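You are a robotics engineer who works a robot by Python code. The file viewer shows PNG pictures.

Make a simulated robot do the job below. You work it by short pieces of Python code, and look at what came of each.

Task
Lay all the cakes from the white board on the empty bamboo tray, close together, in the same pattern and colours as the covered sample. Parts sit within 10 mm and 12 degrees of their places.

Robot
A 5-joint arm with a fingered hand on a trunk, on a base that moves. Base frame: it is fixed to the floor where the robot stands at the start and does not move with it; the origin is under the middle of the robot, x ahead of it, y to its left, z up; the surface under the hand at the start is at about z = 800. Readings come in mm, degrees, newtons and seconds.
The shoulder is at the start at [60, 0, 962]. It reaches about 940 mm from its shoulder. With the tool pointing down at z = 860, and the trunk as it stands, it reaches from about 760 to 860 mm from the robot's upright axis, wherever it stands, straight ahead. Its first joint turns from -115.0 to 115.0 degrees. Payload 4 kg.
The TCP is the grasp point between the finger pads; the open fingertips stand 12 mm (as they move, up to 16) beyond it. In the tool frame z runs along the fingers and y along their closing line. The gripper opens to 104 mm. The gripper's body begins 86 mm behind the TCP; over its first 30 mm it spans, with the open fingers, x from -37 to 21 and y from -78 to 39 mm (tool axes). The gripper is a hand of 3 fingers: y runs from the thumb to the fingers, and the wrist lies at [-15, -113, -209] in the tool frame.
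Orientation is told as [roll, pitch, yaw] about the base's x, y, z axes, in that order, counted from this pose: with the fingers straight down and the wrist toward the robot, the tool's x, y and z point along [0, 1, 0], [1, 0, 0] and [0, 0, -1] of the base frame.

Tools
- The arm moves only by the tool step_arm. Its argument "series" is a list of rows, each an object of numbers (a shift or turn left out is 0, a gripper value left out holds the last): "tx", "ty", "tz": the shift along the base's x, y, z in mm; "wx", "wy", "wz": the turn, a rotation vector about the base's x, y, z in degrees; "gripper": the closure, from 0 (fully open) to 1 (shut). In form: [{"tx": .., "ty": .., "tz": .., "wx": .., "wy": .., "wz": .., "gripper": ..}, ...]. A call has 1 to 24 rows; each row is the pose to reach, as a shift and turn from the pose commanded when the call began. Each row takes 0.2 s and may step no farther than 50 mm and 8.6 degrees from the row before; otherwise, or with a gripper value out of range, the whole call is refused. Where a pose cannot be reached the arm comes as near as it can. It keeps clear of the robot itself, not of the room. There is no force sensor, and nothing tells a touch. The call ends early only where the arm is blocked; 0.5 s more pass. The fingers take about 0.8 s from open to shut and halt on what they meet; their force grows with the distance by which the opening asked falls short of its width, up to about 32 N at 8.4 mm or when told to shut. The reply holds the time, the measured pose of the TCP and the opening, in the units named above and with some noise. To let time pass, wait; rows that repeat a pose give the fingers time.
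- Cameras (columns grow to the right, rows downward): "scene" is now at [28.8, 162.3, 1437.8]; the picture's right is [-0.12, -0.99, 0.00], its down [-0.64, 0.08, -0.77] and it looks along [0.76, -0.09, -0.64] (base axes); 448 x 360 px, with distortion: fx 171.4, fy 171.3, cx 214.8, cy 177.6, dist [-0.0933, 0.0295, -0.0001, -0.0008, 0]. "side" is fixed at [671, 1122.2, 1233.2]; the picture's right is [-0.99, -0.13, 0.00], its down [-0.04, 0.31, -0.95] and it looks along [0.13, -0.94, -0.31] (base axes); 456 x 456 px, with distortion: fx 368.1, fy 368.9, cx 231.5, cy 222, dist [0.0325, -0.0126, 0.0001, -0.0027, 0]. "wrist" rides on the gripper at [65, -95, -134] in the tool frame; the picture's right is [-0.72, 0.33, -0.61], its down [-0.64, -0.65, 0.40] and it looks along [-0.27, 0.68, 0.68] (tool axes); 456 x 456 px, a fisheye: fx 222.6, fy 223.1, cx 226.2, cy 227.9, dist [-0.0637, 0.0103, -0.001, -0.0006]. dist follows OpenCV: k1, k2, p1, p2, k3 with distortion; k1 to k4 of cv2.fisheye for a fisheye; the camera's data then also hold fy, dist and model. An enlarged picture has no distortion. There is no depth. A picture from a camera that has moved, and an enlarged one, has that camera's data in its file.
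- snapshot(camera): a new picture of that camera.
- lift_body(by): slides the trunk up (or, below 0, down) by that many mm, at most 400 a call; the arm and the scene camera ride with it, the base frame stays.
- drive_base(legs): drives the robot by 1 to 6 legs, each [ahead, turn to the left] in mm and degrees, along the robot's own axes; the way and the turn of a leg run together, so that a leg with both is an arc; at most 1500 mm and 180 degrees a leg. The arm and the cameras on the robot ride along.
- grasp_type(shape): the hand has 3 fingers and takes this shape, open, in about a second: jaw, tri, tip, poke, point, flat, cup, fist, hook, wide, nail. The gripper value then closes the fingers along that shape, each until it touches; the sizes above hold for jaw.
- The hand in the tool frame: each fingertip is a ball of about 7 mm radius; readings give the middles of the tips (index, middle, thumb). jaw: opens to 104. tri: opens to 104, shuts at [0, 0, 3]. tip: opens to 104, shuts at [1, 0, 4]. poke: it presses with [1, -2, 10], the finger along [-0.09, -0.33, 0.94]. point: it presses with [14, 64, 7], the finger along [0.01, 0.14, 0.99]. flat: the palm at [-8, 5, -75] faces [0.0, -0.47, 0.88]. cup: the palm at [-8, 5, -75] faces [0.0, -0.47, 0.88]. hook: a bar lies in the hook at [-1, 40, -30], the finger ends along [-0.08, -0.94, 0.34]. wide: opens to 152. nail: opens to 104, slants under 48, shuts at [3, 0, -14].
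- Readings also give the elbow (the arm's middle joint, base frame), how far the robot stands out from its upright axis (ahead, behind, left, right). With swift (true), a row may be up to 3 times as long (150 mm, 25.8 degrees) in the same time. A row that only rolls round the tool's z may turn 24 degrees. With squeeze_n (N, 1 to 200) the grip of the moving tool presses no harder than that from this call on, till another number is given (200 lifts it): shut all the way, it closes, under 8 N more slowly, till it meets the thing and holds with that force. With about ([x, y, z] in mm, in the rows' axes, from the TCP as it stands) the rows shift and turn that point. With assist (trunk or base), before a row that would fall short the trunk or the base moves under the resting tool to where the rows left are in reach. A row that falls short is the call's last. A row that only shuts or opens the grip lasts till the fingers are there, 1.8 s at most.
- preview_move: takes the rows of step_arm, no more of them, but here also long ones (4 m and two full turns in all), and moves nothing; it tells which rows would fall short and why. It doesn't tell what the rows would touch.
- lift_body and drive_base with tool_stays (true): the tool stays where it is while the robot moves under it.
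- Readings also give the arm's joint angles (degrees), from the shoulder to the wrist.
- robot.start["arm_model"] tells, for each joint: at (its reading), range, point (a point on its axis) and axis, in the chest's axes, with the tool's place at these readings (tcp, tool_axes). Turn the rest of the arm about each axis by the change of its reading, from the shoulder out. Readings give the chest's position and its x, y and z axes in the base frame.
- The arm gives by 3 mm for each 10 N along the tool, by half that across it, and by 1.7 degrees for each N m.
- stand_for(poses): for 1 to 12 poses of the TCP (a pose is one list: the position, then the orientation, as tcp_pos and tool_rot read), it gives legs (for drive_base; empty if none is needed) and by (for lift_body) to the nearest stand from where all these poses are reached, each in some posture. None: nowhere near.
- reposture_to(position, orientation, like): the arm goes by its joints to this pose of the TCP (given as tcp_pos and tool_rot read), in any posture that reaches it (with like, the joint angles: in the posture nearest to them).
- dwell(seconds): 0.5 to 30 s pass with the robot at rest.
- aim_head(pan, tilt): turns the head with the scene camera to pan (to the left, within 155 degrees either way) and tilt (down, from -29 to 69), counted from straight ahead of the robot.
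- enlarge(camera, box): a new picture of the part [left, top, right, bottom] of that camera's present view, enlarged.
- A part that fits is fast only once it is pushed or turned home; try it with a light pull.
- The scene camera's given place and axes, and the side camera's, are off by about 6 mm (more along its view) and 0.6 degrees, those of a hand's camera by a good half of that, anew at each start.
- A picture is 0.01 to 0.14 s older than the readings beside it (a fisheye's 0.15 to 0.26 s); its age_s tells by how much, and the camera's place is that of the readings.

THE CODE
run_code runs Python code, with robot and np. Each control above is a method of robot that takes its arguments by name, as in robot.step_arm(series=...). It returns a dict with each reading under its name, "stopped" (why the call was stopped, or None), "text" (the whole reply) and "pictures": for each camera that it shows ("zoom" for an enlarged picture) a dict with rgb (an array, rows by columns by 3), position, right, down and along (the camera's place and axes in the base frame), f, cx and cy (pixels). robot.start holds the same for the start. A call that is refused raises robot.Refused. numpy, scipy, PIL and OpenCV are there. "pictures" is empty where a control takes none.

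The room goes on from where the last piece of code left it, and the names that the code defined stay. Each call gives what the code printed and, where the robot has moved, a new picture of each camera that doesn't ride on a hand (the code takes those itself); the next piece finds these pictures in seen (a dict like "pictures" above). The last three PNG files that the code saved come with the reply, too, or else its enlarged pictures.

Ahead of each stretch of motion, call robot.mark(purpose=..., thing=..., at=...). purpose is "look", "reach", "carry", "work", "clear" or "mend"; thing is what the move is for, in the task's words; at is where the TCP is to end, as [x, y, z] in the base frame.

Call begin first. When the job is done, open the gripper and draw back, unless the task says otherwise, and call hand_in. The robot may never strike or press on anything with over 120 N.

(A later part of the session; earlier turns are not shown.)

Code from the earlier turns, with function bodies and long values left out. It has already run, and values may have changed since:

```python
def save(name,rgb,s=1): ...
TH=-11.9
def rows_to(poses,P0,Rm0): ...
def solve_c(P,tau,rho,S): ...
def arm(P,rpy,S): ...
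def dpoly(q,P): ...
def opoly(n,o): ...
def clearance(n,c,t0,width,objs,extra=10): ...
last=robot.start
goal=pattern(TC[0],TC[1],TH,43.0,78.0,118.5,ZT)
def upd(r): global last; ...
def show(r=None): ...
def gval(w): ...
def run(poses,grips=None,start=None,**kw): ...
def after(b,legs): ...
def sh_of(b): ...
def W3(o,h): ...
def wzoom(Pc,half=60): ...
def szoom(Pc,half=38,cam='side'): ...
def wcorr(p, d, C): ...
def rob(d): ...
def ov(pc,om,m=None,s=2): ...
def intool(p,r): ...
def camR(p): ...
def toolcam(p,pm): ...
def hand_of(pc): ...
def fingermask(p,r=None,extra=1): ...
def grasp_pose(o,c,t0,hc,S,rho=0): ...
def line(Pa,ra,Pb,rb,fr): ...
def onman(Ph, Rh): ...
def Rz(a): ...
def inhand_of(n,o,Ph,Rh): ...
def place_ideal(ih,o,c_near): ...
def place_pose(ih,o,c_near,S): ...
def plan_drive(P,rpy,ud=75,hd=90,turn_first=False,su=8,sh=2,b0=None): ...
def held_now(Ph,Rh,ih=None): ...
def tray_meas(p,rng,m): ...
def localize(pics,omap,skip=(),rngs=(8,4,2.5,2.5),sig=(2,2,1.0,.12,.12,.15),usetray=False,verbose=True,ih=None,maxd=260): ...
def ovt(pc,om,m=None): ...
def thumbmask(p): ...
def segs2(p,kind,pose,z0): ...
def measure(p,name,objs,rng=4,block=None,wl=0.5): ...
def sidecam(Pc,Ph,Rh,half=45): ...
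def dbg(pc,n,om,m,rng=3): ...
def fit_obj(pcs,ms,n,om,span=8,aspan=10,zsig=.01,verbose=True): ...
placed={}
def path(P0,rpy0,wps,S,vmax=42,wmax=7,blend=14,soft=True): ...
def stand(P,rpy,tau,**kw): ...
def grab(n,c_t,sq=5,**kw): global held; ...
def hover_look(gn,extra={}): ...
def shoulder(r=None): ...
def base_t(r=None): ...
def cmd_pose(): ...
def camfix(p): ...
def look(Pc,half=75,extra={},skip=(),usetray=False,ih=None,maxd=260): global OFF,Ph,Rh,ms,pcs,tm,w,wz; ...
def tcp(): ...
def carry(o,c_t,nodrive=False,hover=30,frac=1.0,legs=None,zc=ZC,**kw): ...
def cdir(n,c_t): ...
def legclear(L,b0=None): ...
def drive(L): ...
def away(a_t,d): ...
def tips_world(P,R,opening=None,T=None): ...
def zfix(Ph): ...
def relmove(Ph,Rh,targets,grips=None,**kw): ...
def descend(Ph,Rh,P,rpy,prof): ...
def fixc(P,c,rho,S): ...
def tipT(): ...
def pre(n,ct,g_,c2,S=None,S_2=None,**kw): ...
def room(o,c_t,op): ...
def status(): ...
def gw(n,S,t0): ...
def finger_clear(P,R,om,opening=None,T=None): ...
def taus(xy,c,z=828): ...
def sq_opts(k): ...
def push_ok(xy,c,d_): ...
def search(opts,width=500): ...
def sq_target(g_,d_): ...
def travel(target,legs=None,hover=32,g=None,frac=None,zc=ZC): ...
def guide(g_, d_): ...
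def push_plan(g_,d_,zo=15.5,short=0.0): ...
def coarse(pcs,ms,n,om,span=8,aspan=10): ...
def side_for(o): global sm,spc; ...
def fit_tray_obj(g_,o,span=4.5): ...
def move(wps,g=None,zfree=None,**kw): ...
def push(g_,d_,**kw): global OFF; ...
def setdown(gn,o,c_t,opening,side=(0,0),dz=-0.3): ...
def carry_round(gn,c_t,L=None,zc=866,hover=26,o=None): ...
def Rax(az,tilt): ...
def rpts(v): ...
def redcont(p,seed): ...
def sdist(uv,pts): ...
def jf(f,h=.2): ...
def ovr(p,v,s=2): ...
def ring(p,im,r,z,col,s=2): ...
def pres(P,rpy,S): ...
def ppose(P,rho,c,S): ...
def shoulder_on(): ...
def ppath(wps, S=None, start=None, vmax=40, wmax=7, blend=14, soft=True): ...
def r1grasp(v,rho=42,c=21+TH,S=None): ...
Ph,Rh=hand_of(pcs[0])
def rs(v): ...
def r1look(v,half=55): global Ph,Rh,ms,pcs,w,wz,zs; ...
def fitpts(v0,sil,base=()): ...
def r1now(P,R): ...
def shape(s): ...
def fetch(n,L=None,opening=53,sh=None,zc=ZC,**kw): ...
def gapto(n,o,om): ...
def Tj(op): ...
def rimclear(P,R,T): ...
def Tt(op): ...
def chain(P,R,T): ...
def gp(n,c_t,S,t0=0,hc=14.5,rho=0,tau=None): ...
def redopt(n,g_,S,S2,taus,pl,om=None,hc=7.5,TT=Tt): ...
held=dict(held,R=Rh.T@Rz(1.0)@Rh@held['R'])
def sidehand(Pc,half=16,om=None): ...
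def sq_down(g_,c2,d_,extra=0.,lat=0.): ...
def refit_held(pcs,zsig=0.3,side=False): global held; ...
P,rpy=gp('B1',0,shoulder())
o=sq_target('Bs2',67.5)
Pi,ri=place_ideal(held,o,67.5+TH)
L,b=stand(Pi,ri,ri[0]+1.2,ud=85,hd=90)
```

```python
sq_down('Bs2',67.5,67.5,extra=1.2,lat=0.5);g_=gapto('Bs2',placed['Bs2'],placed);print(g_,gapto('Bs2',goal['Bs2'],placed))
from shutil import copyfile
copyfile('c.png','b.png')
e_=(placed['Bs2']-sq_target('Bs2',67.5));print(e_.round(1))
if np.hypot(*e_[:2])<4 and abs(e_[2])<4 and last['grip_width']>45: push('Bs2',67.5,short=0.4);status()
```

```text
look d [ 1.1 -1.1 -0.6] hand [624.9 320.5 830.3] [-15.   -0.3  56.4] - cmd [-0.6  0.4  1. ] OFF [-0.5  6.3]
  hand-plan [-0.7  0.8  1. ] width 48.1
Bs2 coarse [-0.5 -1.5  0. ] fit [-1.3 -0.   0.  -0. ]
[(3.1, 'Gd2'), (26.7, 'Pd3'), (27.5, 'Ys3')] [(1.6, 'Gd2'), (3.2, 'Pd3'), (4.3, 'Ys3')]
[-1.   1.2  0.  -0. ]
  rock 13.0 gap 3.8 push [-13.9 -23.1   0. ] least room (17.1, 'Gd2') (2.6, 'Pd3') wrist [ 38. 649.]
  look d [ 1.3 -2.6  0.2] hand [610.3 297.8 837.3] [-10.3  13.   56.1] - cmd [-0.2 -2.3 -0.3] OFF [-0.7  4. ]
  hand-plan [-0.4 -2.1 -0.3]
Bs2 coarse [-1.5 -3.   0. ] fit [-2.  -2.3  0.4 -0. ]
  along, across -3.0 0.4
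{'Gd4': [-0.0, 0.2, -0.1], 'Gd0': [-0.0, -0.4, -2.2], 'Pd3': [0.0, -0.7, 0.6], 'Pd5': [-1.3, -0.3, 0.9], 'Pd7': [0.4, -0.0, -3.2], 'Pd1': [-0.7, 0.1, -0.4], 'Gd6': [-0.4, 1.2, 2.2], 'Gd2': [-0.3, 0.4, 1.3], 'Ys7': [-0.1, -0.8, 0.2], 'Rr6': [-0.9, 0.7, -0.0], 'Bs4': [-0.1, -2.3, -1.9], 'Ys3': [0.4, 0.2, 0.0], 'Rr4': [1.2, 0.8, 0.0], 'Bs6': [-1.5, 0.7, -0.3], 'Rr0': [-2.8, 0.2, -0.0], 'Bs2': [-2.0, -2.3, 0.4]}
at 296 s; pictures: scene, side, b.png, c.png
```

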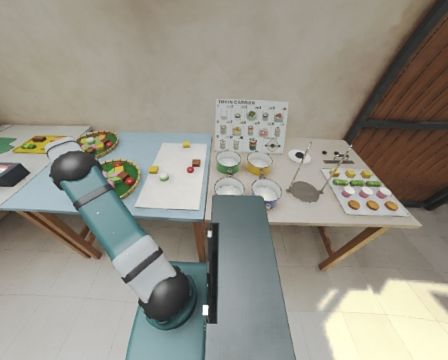

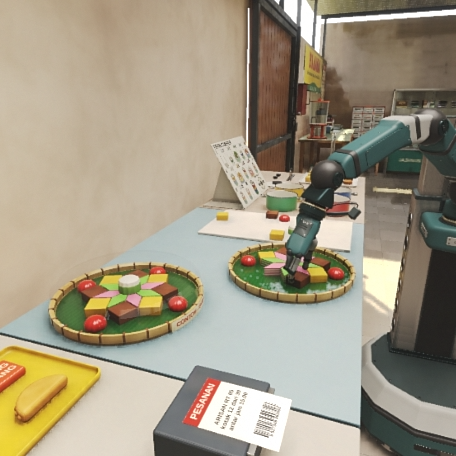

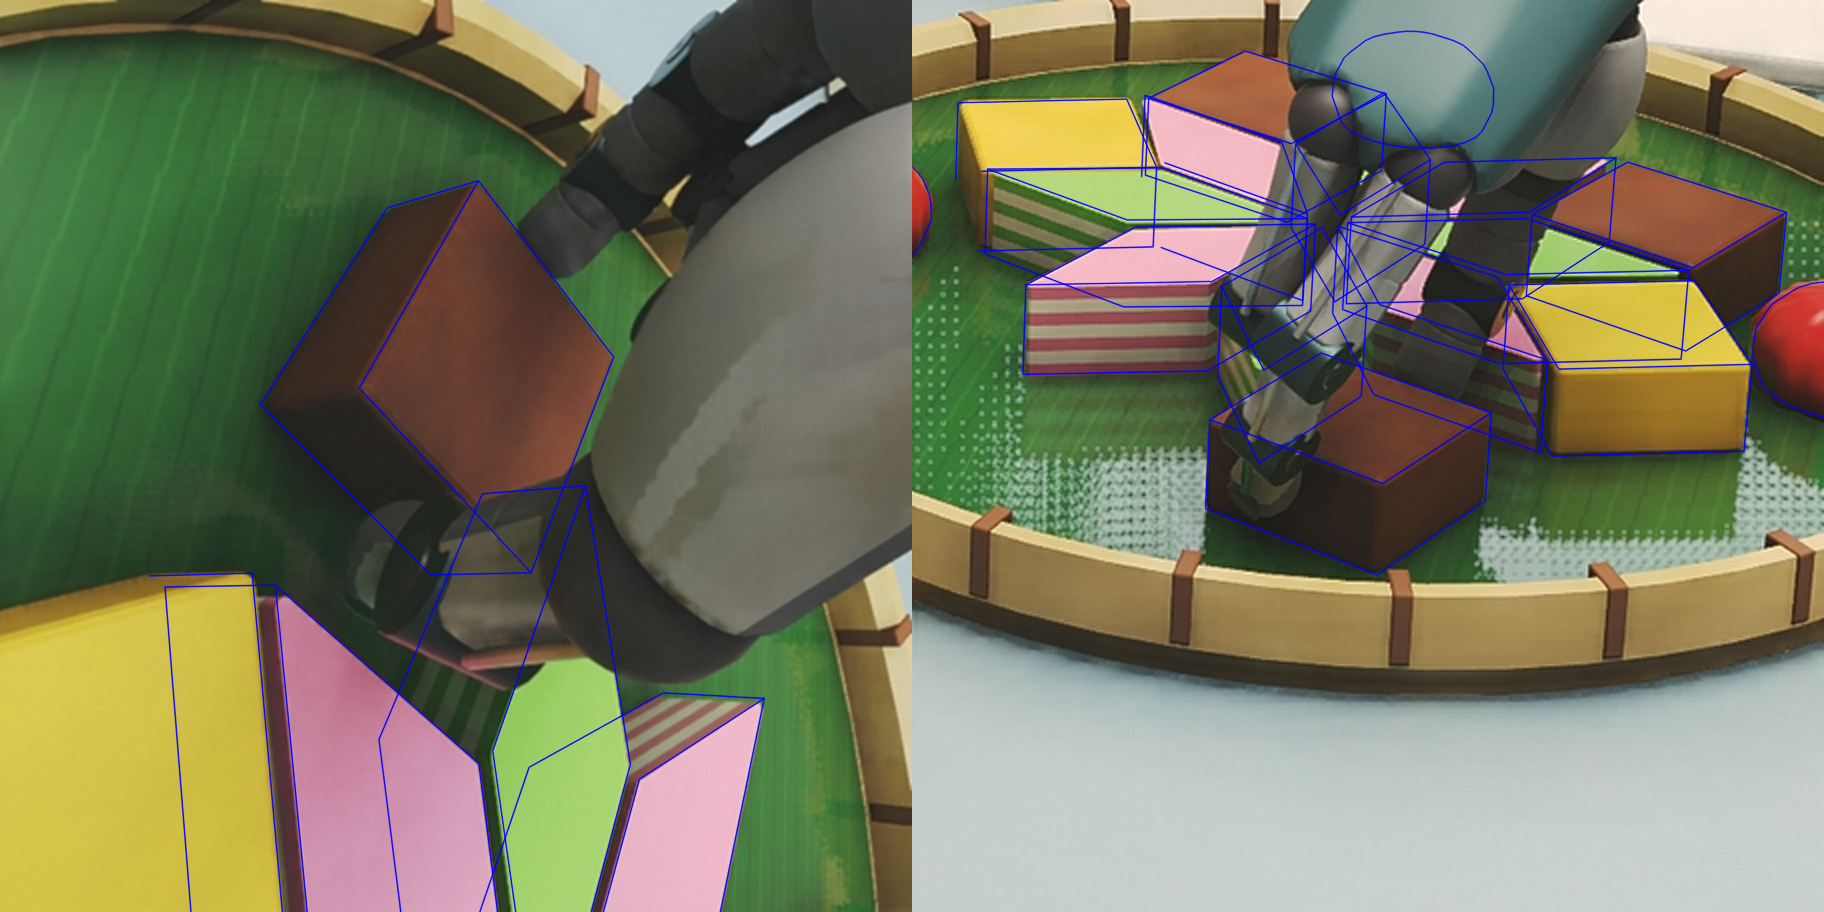

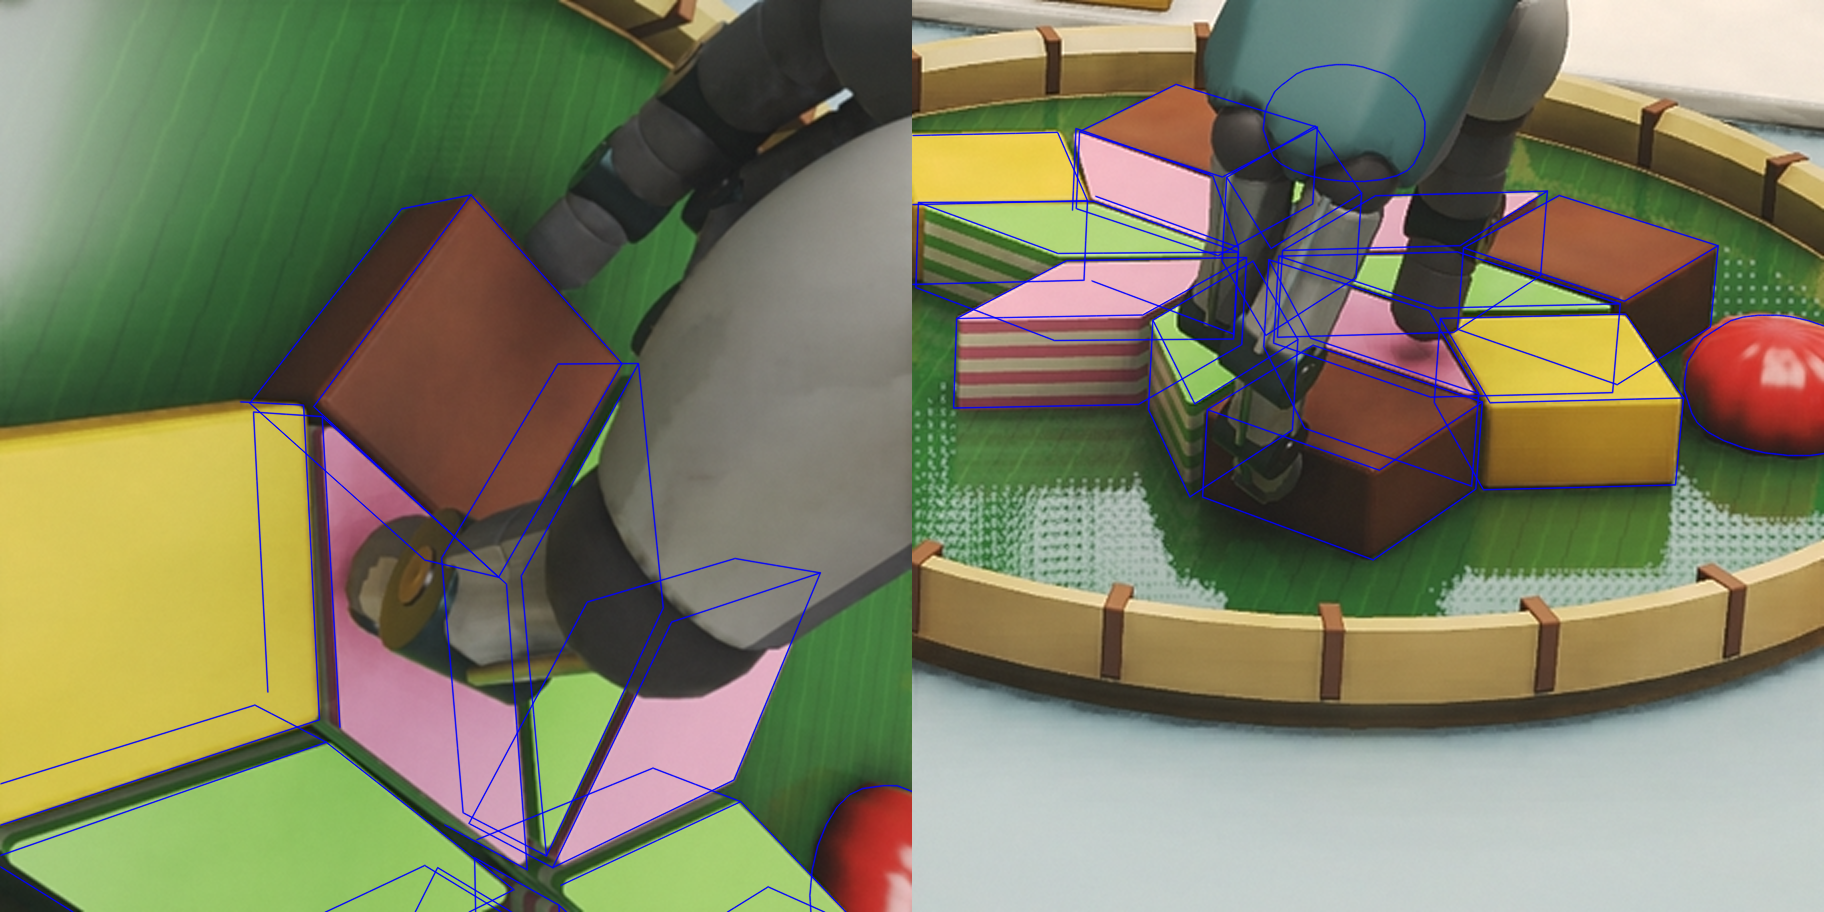

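```python
kw=dict(rho=-7,hc=13.5)
pre('Y1',0,sq_target('Ys5',202.5),22.5,S_2=sh_of(np.array([88,75,88.])),**kw)
P,rpy=gp('Y1',0,shoulder(),**kw);d_=arm(P+[0,0,50],rpy,shoulder())[1];print(d_);assert d_<686
fetch('Y1',opening=53,zc=880,**kw)
o=sq_target('Ys5',202.5);Pi,ri=place_ideal(held,o,22.5+TH);print(Pi.round(1),ri.round(1))
for dt in (2,3,4): L,b=stand(Pi,ri,ri[0]+dt,ud=88,hd=88);print(legclear(L))
```

```text
Y1 [-9.1 -7.   4.3] psi 5.9 q1 84.7 wrist 673 tilt change 3.3 place wrist [  4. 313.]
   pick room [(99, ''), (99, '')] place room [(6.4, 'Gd6'), (30.0, 'Bs4')]
678.9810715892908
  target [ 868.7 -187.5  828.8] [-9.1 -7.   4.3] wrist [ -6. 673.]
  look d [ 2.8 -1.2  1.1] hand [ 870.5 -188.6  861.2] [-9.3 -7.1  4.6] - cmd [ 1.6 -0.4  0.3] OFF [1.1 4.7]
Y1 coarse [ 0.5 -1.   0. ] fit [ 0.  0. -0. -0.]
  off -1.8 corr [ -1.8   1.  -32.4] [-9.  -7.   4.3]
  width 40.5 [[-0.4, 25.7, 3.6], [-8.3, -4.7, -52.1], [-0.3, -28.3, 3.1]]
  look d [0. 0. 0.] hand [ 868.3 -185.6  827.9] [-8.9 -7.2  4.2] - cmd [-0.7  1.4 -0.4] OFF [0.4 6.1]
  hand-plan [-0.4  1.9 -0.8]
Y1 coarse [-1.5  0.5  1. ] fit [-1.8  1.6  1.2  0. ]
  in hand [ 0.2 -1.7  5.8]
[560.5 155.4 826.9] [-8.9 -7.2  9.3]
plan [[250.3, -2.5]] -> [88.7 97.1 88.1] q1 74.7 wrist dist 307
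20.293668005989105
plan [[240.5, -2.5]] -> [88.6 87.3 88.1] q1 73.6 wrist dist 309
20.293668005989105
plan [[230.4, -2.5]] -> [88.5 77.2 88.1] q1 72.4 wrist dist 312
20.293668005989105
at 302 s; pictures: scene, side, a.png
```

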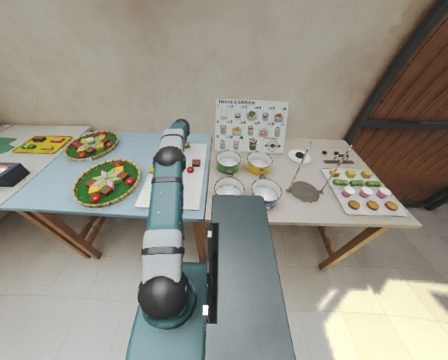

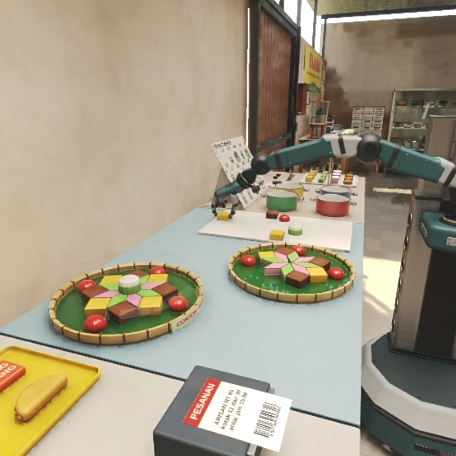

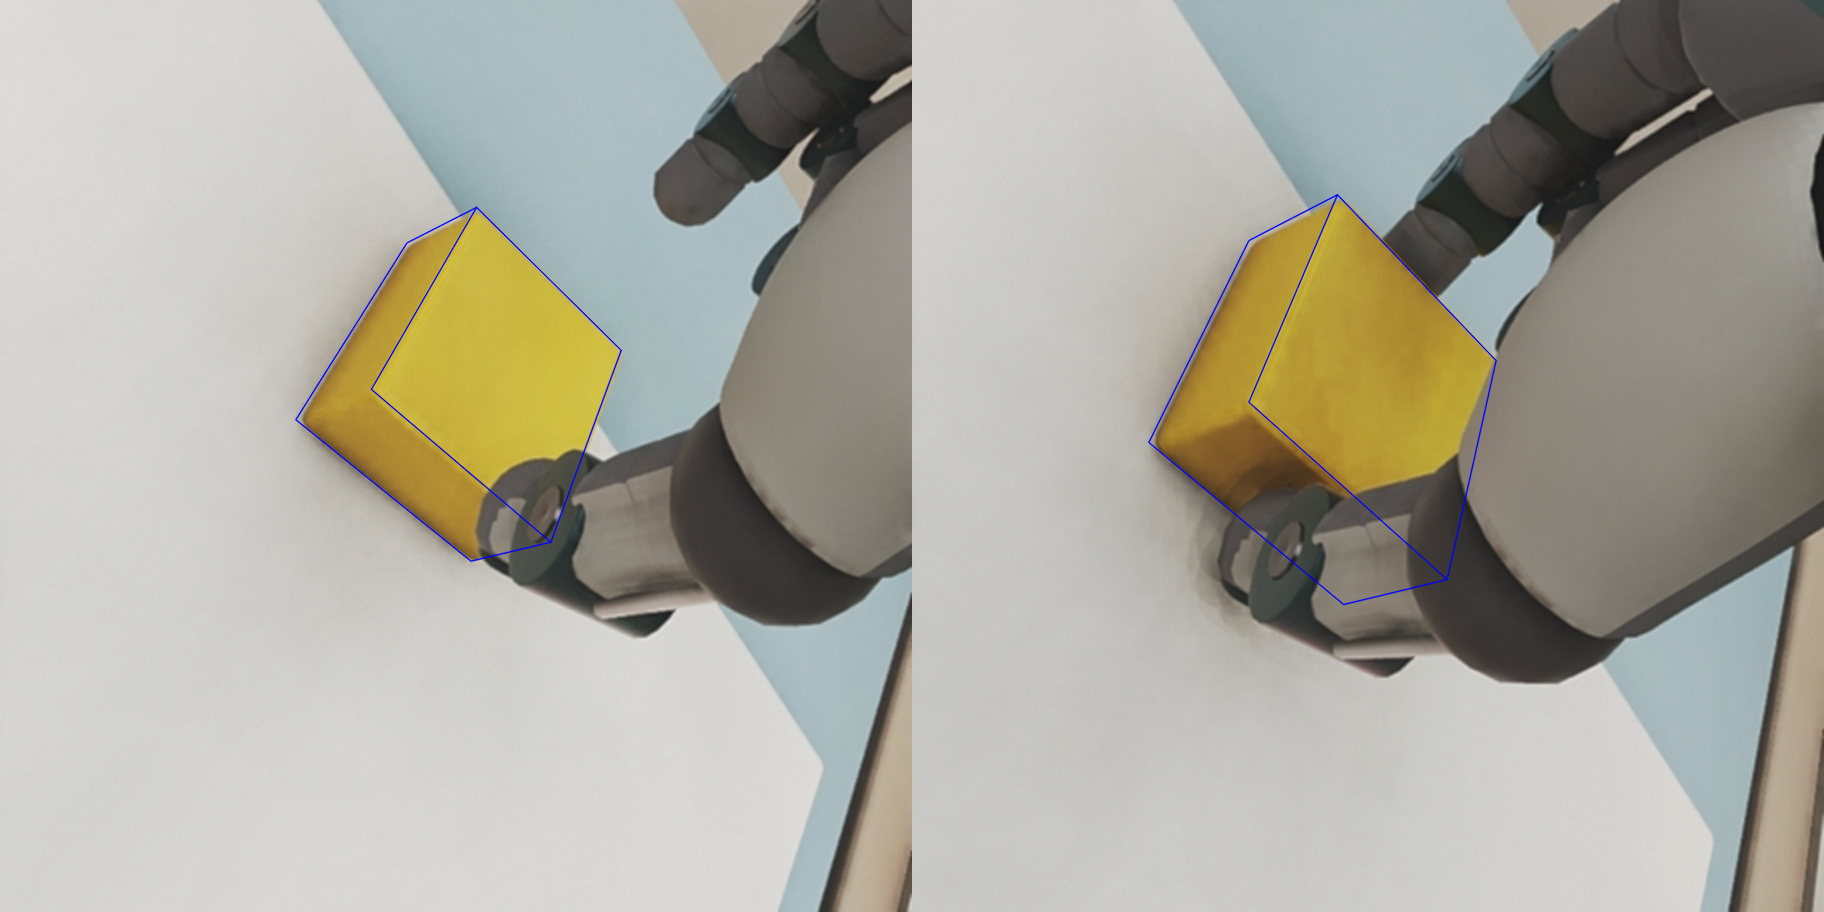

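```python
L,b=stand(Pi,ri,ri[0]+4.2,ud=90,hd=87)
S_=sh_of(b)
for n,kw in(('R3',dict(tau=30,hc=8)),('B3',{})):
    P,rpy=gp(n,0,S_,**kw);print(n,'q1',round(b[2]+TH-arm(P,rpy,S_)[0],1))
print(gapto('Ys5',o,placed))
carry(o,22.5,legs=L);print(last['grip_width']);room(o,22.5,48.5)
```

```text
plan [[229.4, -3.5]] -> [90.5 76.1 87.1] q1 71.2 wrist dist 310
R3 q1 109.8
B3 q1 106.6
[(2.1, 'Bs4'), (2.3, 'Pd5'), (13.8, 'Rr6')]
  swing 1.0 1 hand [499.  64.] -> [517. 267.]
  clear of the table legs by 20
drove [[229.4, -3.5]] -> [91.1 78.7 87.2] t 307.6
  target [560.6 155.  826.9] [-5.  -7.2  9.3] wrist [  4. 309.]
  look d [ 1.5 -3.1  0.7] hand [561.  153.1 857.3] [-5.  -7.3  9.3] - cmd [ 0.2 -2.  -0.2] OFF [0.6 4.1]
Y1 coarse [ 1.  0. -2.] fit [ 0.3 -0.8 -2.1  0.1]
  tilt change 3.7 corr [ -0.7   2.7 -30.5]
39.9
  room [(9.0, 'Gd6'), (25.6, 'Bs4')] [(5.0, 'Gd6'), (28.1, 'Bs4')]
at 309 s; pictures: scene, side, b.png
```

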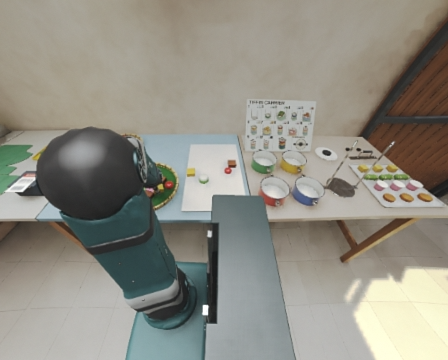

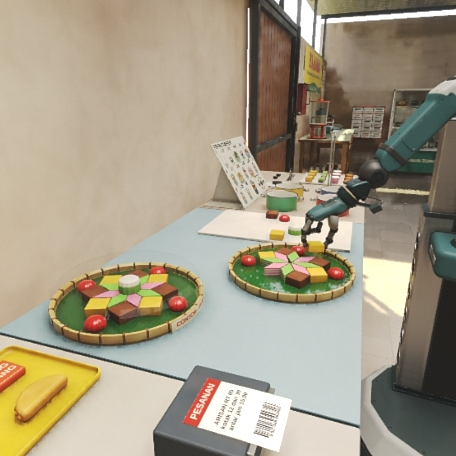

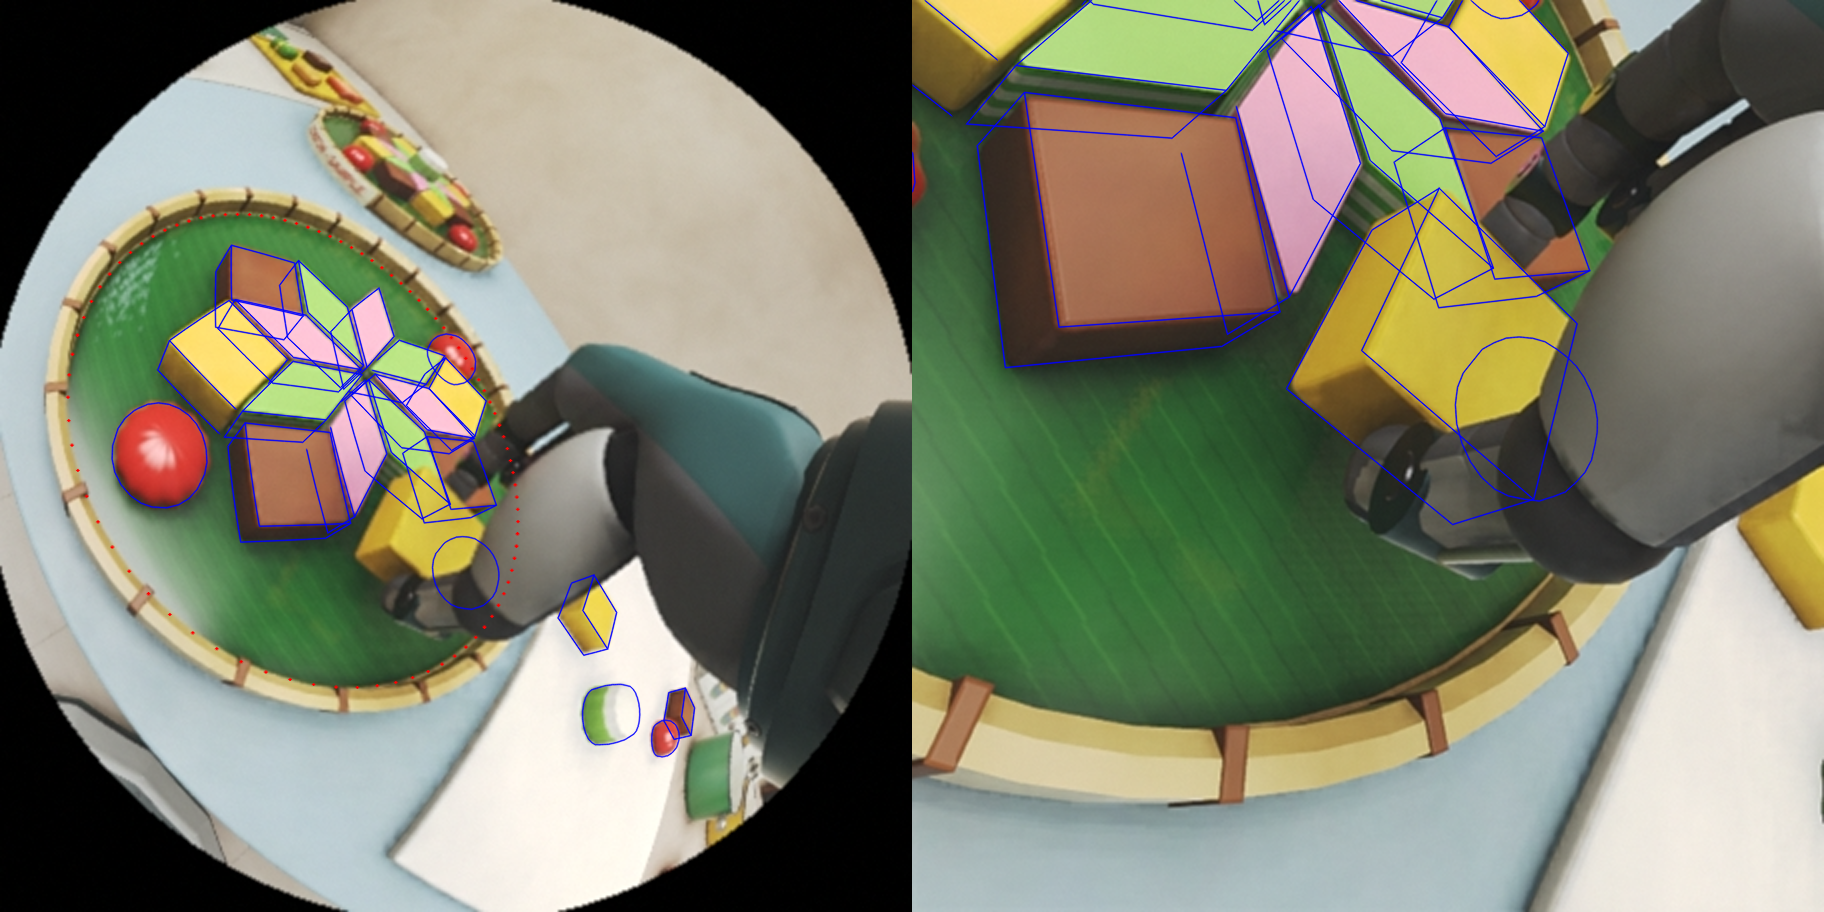

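```python
sq_down('Ys5',22.5,202.5,extra=-1.5,lat=0.6);print(gapto('Ys5',placed['Ys5'],placed),gapto('Ys5',goal['Ys5'],placed),(placed['Ys5']-sq_target('Ys5',202.5)).round(1))
ps,e=push_plan('Ys5',202.5,short=-1.6,zo=16);print(robot.preview_move(series=rows_to(ps,zfix(Ph),Rh))['text'],last['joint angles'])
```

```text
look d [ 1.5 -0.2  0.1] hand [562.2 155.5 826.3] [-5.3 -7.1 10. ] - cmd [ 0.4  0.7 -0.3] OFF [1.  4.8]
  hand-plan [ 0.3 -0.  -0.5] width 47.9
Ys5 coarse [ 0.  -1.5 -5. ] fit [-0.6  0.9 -0.8  0. ]
[(1.6, 'Bs4'), (2.0, 'Pd5'), (13.7, 'Rr6')] [(2.4, 'Gd6'), (2.4, 'Pd5'), (3.0, 'Bs6')] [ 1.   0.6 -0.8  0. ]
  rock -15.5 gap 1.5 push [24.7  4.2  0. ] least room (2.3, 'Gd6') (15.3, 'Bs4') wrist [  4. 280.]
every row is in reach
fingertips at the last pose, as now bent (base frame): [[615.0, 160.0, 842.0], [568.0, 148.0, 885.0], [555.0, 150.0, 826.0]] [71.3, 6.8, 0.0, 139.4, 0.0, -10.5, -7.5]
at 311 s; pictures: scene, side, c.png
```

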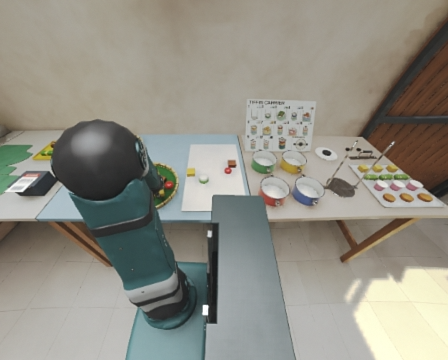

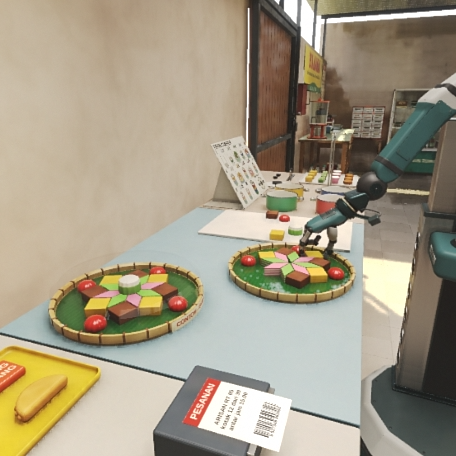

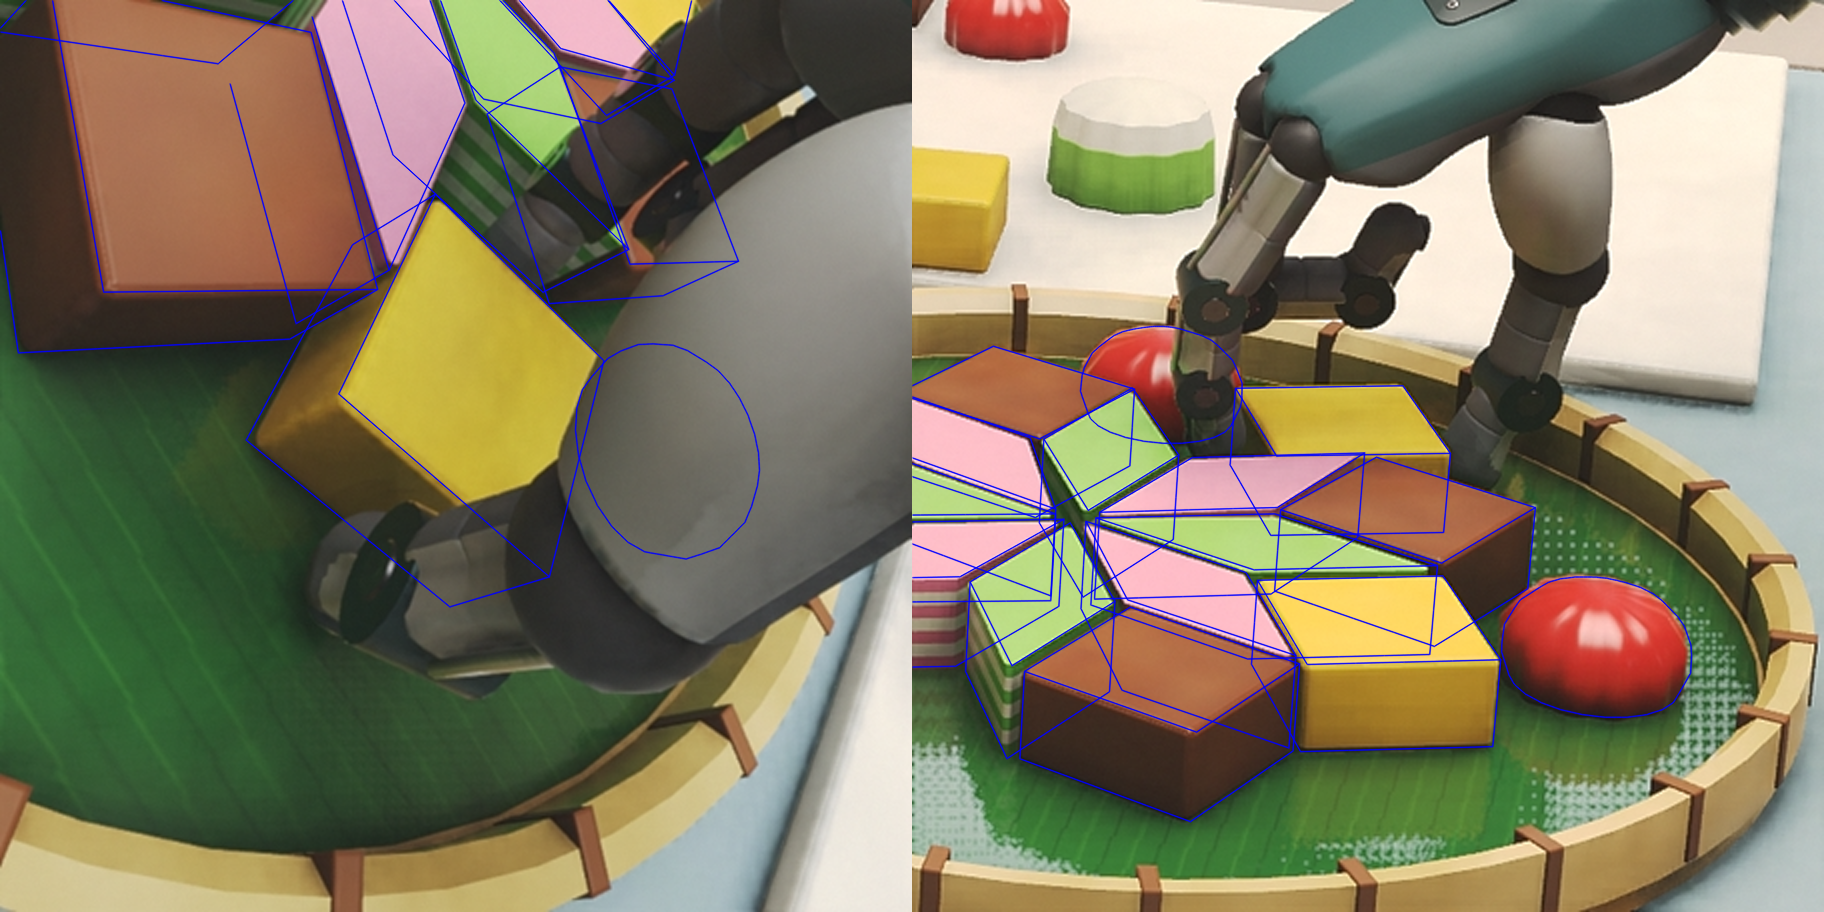

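```python
push('Ys5',202.5,short=-1.3,zo=16);status()
S_=shoulder();redopt('R3','Rr2',S_,S_,(25,28,31,34),placed)
for tau in (28,31,34):
    P,rpy=gp('R3',0,S_,tau=tau,hc=8);print('q1',base_t()[2]+TH-arm(P,rpy,S_)[0])
```

```text
rock -15.5 gap 1.5 push [24.4  4.2  0. ] least room (2.3, 'Gd6') (15.3, 'Bs4') wrist [  4. 280.]
  look d [ 0.2 -2.7  0. ] hand [583.9 159.4 838. ] [ -5.7 -15.6   9.8] - cmd [-1.7 -0.3  0.6] OFF [-0.7  4.5]
  hand-plan [-1.5  0.4  0.3]
Ys5 coarse [-0.5 -0.5 -4. ] fit [-1.4 -0.1 -2.5 -0. ]
  along, across 1.4 -0.2
{'Gd4': [-0.0, 0.2, -0.1], 'Gd0': [-0.0, -0.4, -2.2], 'Pd3': [0.0, -0.7, 0.6], 'Pd5': [-1.3, -0.3, 0.9], 'Pd7': [0.4, -0.0, -3.2], 'Pd1': [-0.7, 0.1, -0.4], 'Gd6': [-0.4, 1.2, 2.2], 'Gd2': [-0.3, 0.4, 1.3], 'Ys7': [-0.1, -0.8, 0.2], 'Rr6': [-0.9, 0.7, -0.0], 'Bs4': [-0.1, -2.3, -1.9], 'Ys3': [0.4, 0.2, 0.0], 'Rr4': [1.2, 0.8, 0.0], 'Bs6': [-1.5, 0.7, -0.3], 'Rr0': [-2.8, 0.2, -0.0], 'Bs2': [-2.0, -2.3, 0.4], 'Ys5': [-1.4, -0.1, -2.5]}
  R3 tau 25 c -52 wr 456 pick (2.6, 'B3') | c 2 wr 428 place (5.0, 'Bs2') rim 21.7
  R3 tau 28 c -55 wr 449 pick (4.0, 'B3') | c -1 wr 421 place (5.7, 'Bs2') rim 21.9
  R3 tau 31 c -57 wr 442 pick (5.3, 'B3') | c -3 wr 414 place (6.4, 'Bs2') rim 20.7
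  R3 tau 34 c -60 wr 435 pick (6.4, 'B3') | c -6 wr 406 place (7.0, 'Bs2') rim 19.6
q1 109.97469625417361
q1 110.0744635057836
q1 110.1566732811246
at 313 s; pictures: scene, side, c.png
```

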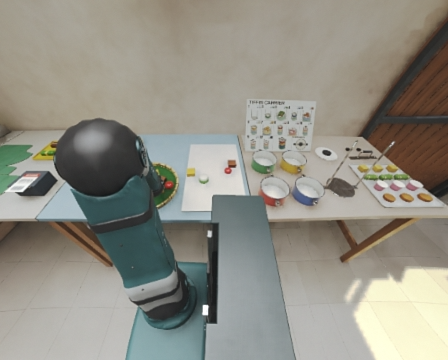

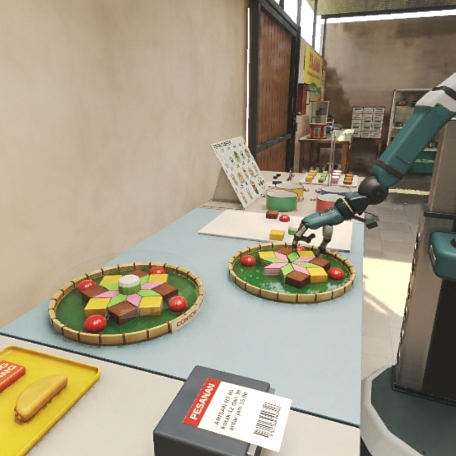

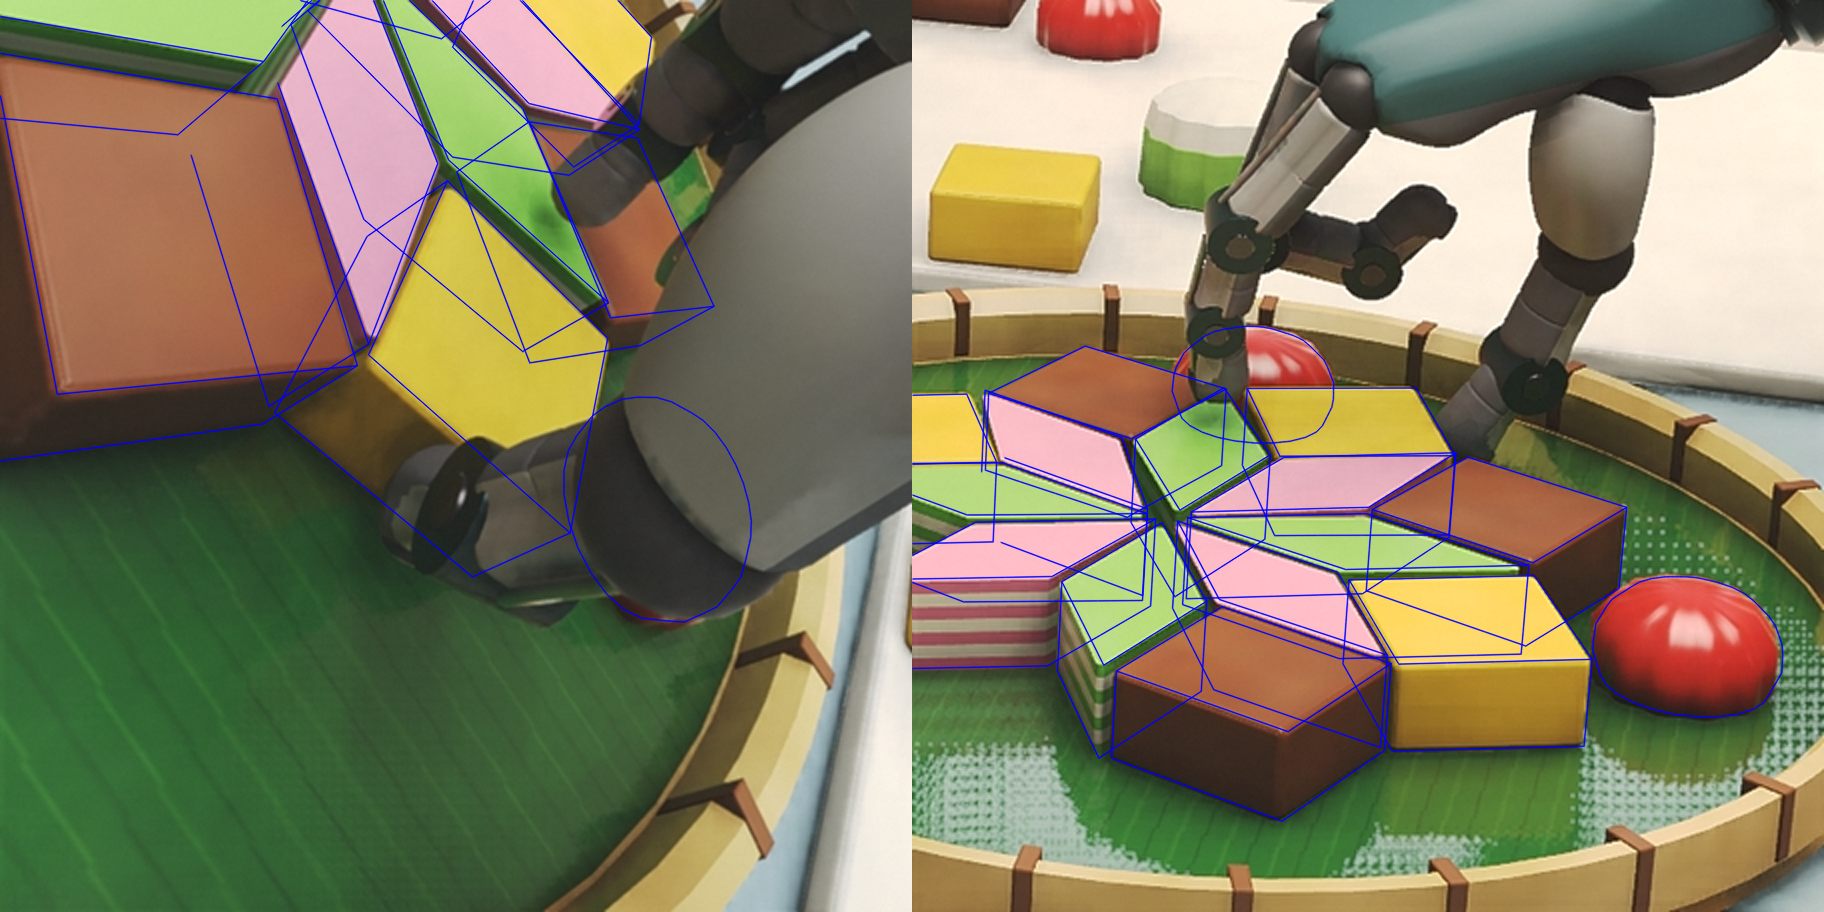

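```python
fetch('R3',opening=49,tau=31,hc=8.4,zc=878)
save('b.png',sidehand(Ph),1);print(last['joint angles'])
```

```text
target [ 635.8 -200.1  823.2] [ 31.    0.  -69.1] wrist [-35. 442.]
  look d [ 0.1 -2.1  0.7] hand [ 635.2 -201.1  854.5] [ 30.9  -0.1 -69.1] - cmd [-0.3 -1.3 -0.5] OFF [-0.1  3.4]
R3 coarse [-1.5  0.5  0. ] fit [-0.8  0.4  0.  -0. ]
  off 0.9 corr [ -0.2   1.4 -31.3] [ 31.    0.  -69.1]
  width 35.6 [[0.0, 24.4, 3.9], [-8.2, -3.7, -50.4], [1.0, -26.4, 3.3]]
  look d [ 1.8  0.1 -0.1] hand [ 634.7 -199.   822.9] [ 30.9  -0.1 -69. ] - cmd [-0.4  0.7 -1. ] OFF [-0.5  4. ]
  hand-plan [-0.3  0.7 -0.3]
R3 coarse [-1.5  1.5  0. ] fit [-0.7  1.8  0.  -0. ]
  in hand [ 1.6 -1.7  1.3]
  ball heights [819.6 820.5]
[109.9, 27.1, 0.0, 113.9, 0.0, -7.8, 44.9]
at 319 s; pictures: scene, side, a.png, b.png
```

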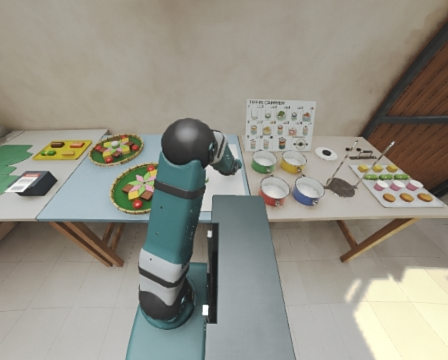

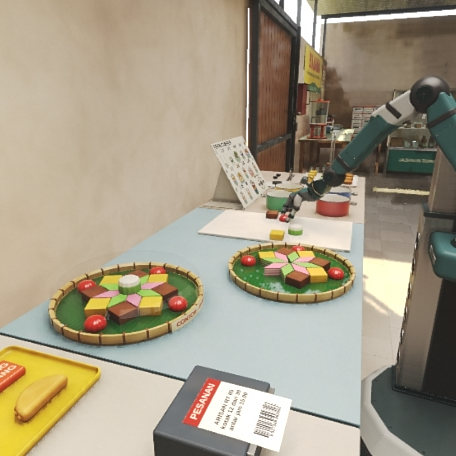

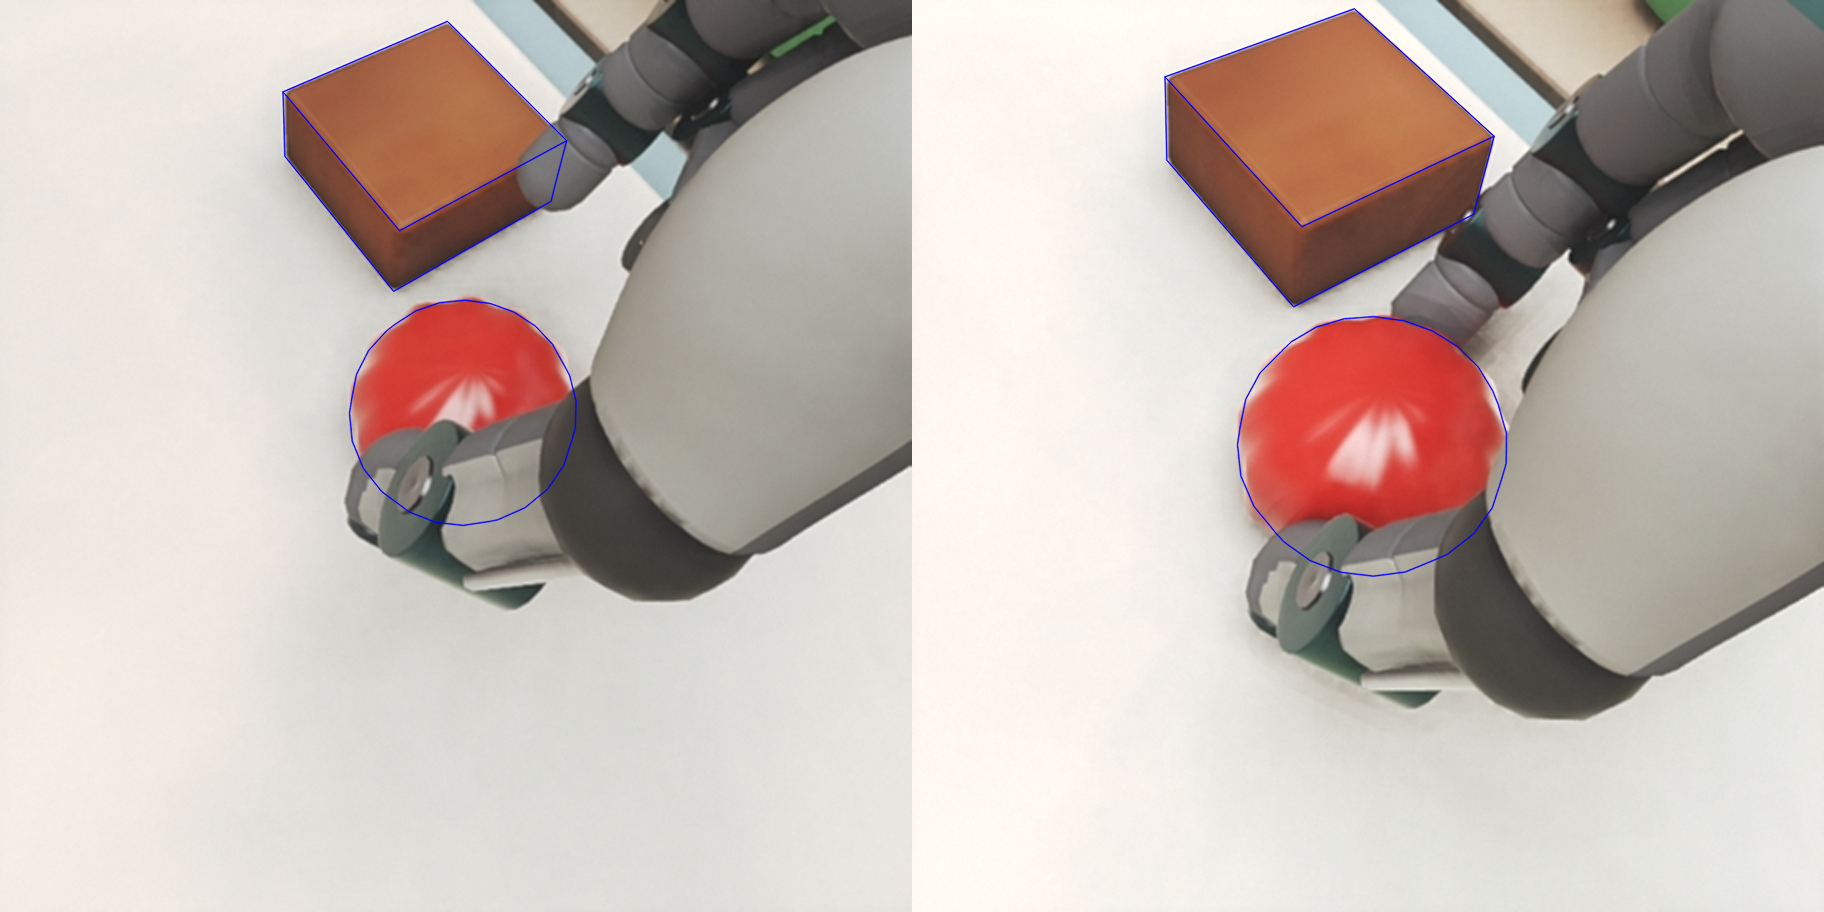

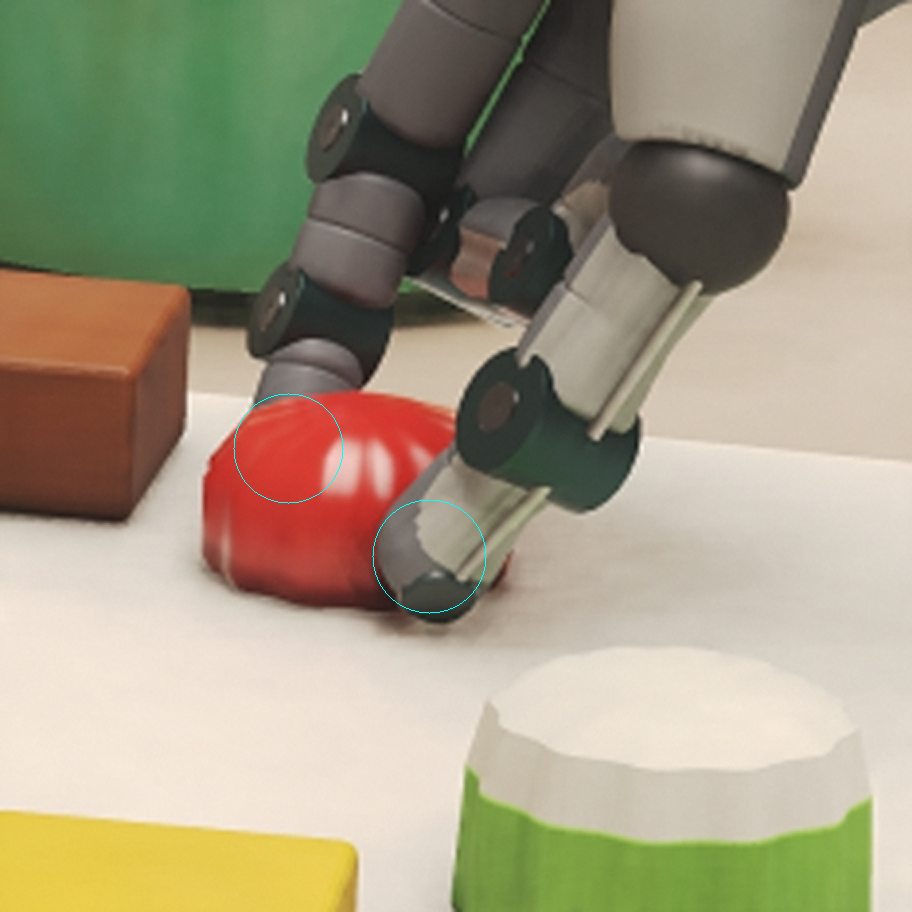

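```python
carry_round('Rr2',-3,zc=864);room(goal['Rr2'],-3,44)
```

```text
width 35.6 -> 35.3 [[0.0, 24.4, 3.9], [-8.4, -2.2, -57.0], [-0.4, -26.1, 3.0]]
  target [651.9 336.7 821.8] [ 30.9  -0.1 -15. ] wrist [ 19. 415.]
  width 33.8 [[-0.1, 22.6, 4.3], [-8.4, -2.2, -57.0], [0.9, -24.9, 2.4]]
  look d [0.4 0.1 0.2] hand [652.6 338.3 849.5] [ 30.9  -0.1 -15. ] - cmd [0.9 1.9 1.5] OFF [0.4 5.9]
R3 coarse [-1.  -0.5  0. ] fit [-0.3  0.2  0.   0.1]
  tilt change 0.0 corr [ -0.4  -1.8 -27.7] [ 1.7 -2.   1.3]
  room [(35.7, 'Gd2'), (8.9, 'Bs2')] [(40.2, 'Gd2'), (7.3, 'Bs2')]
at 324 s; pictures: scene, side, b.png
```

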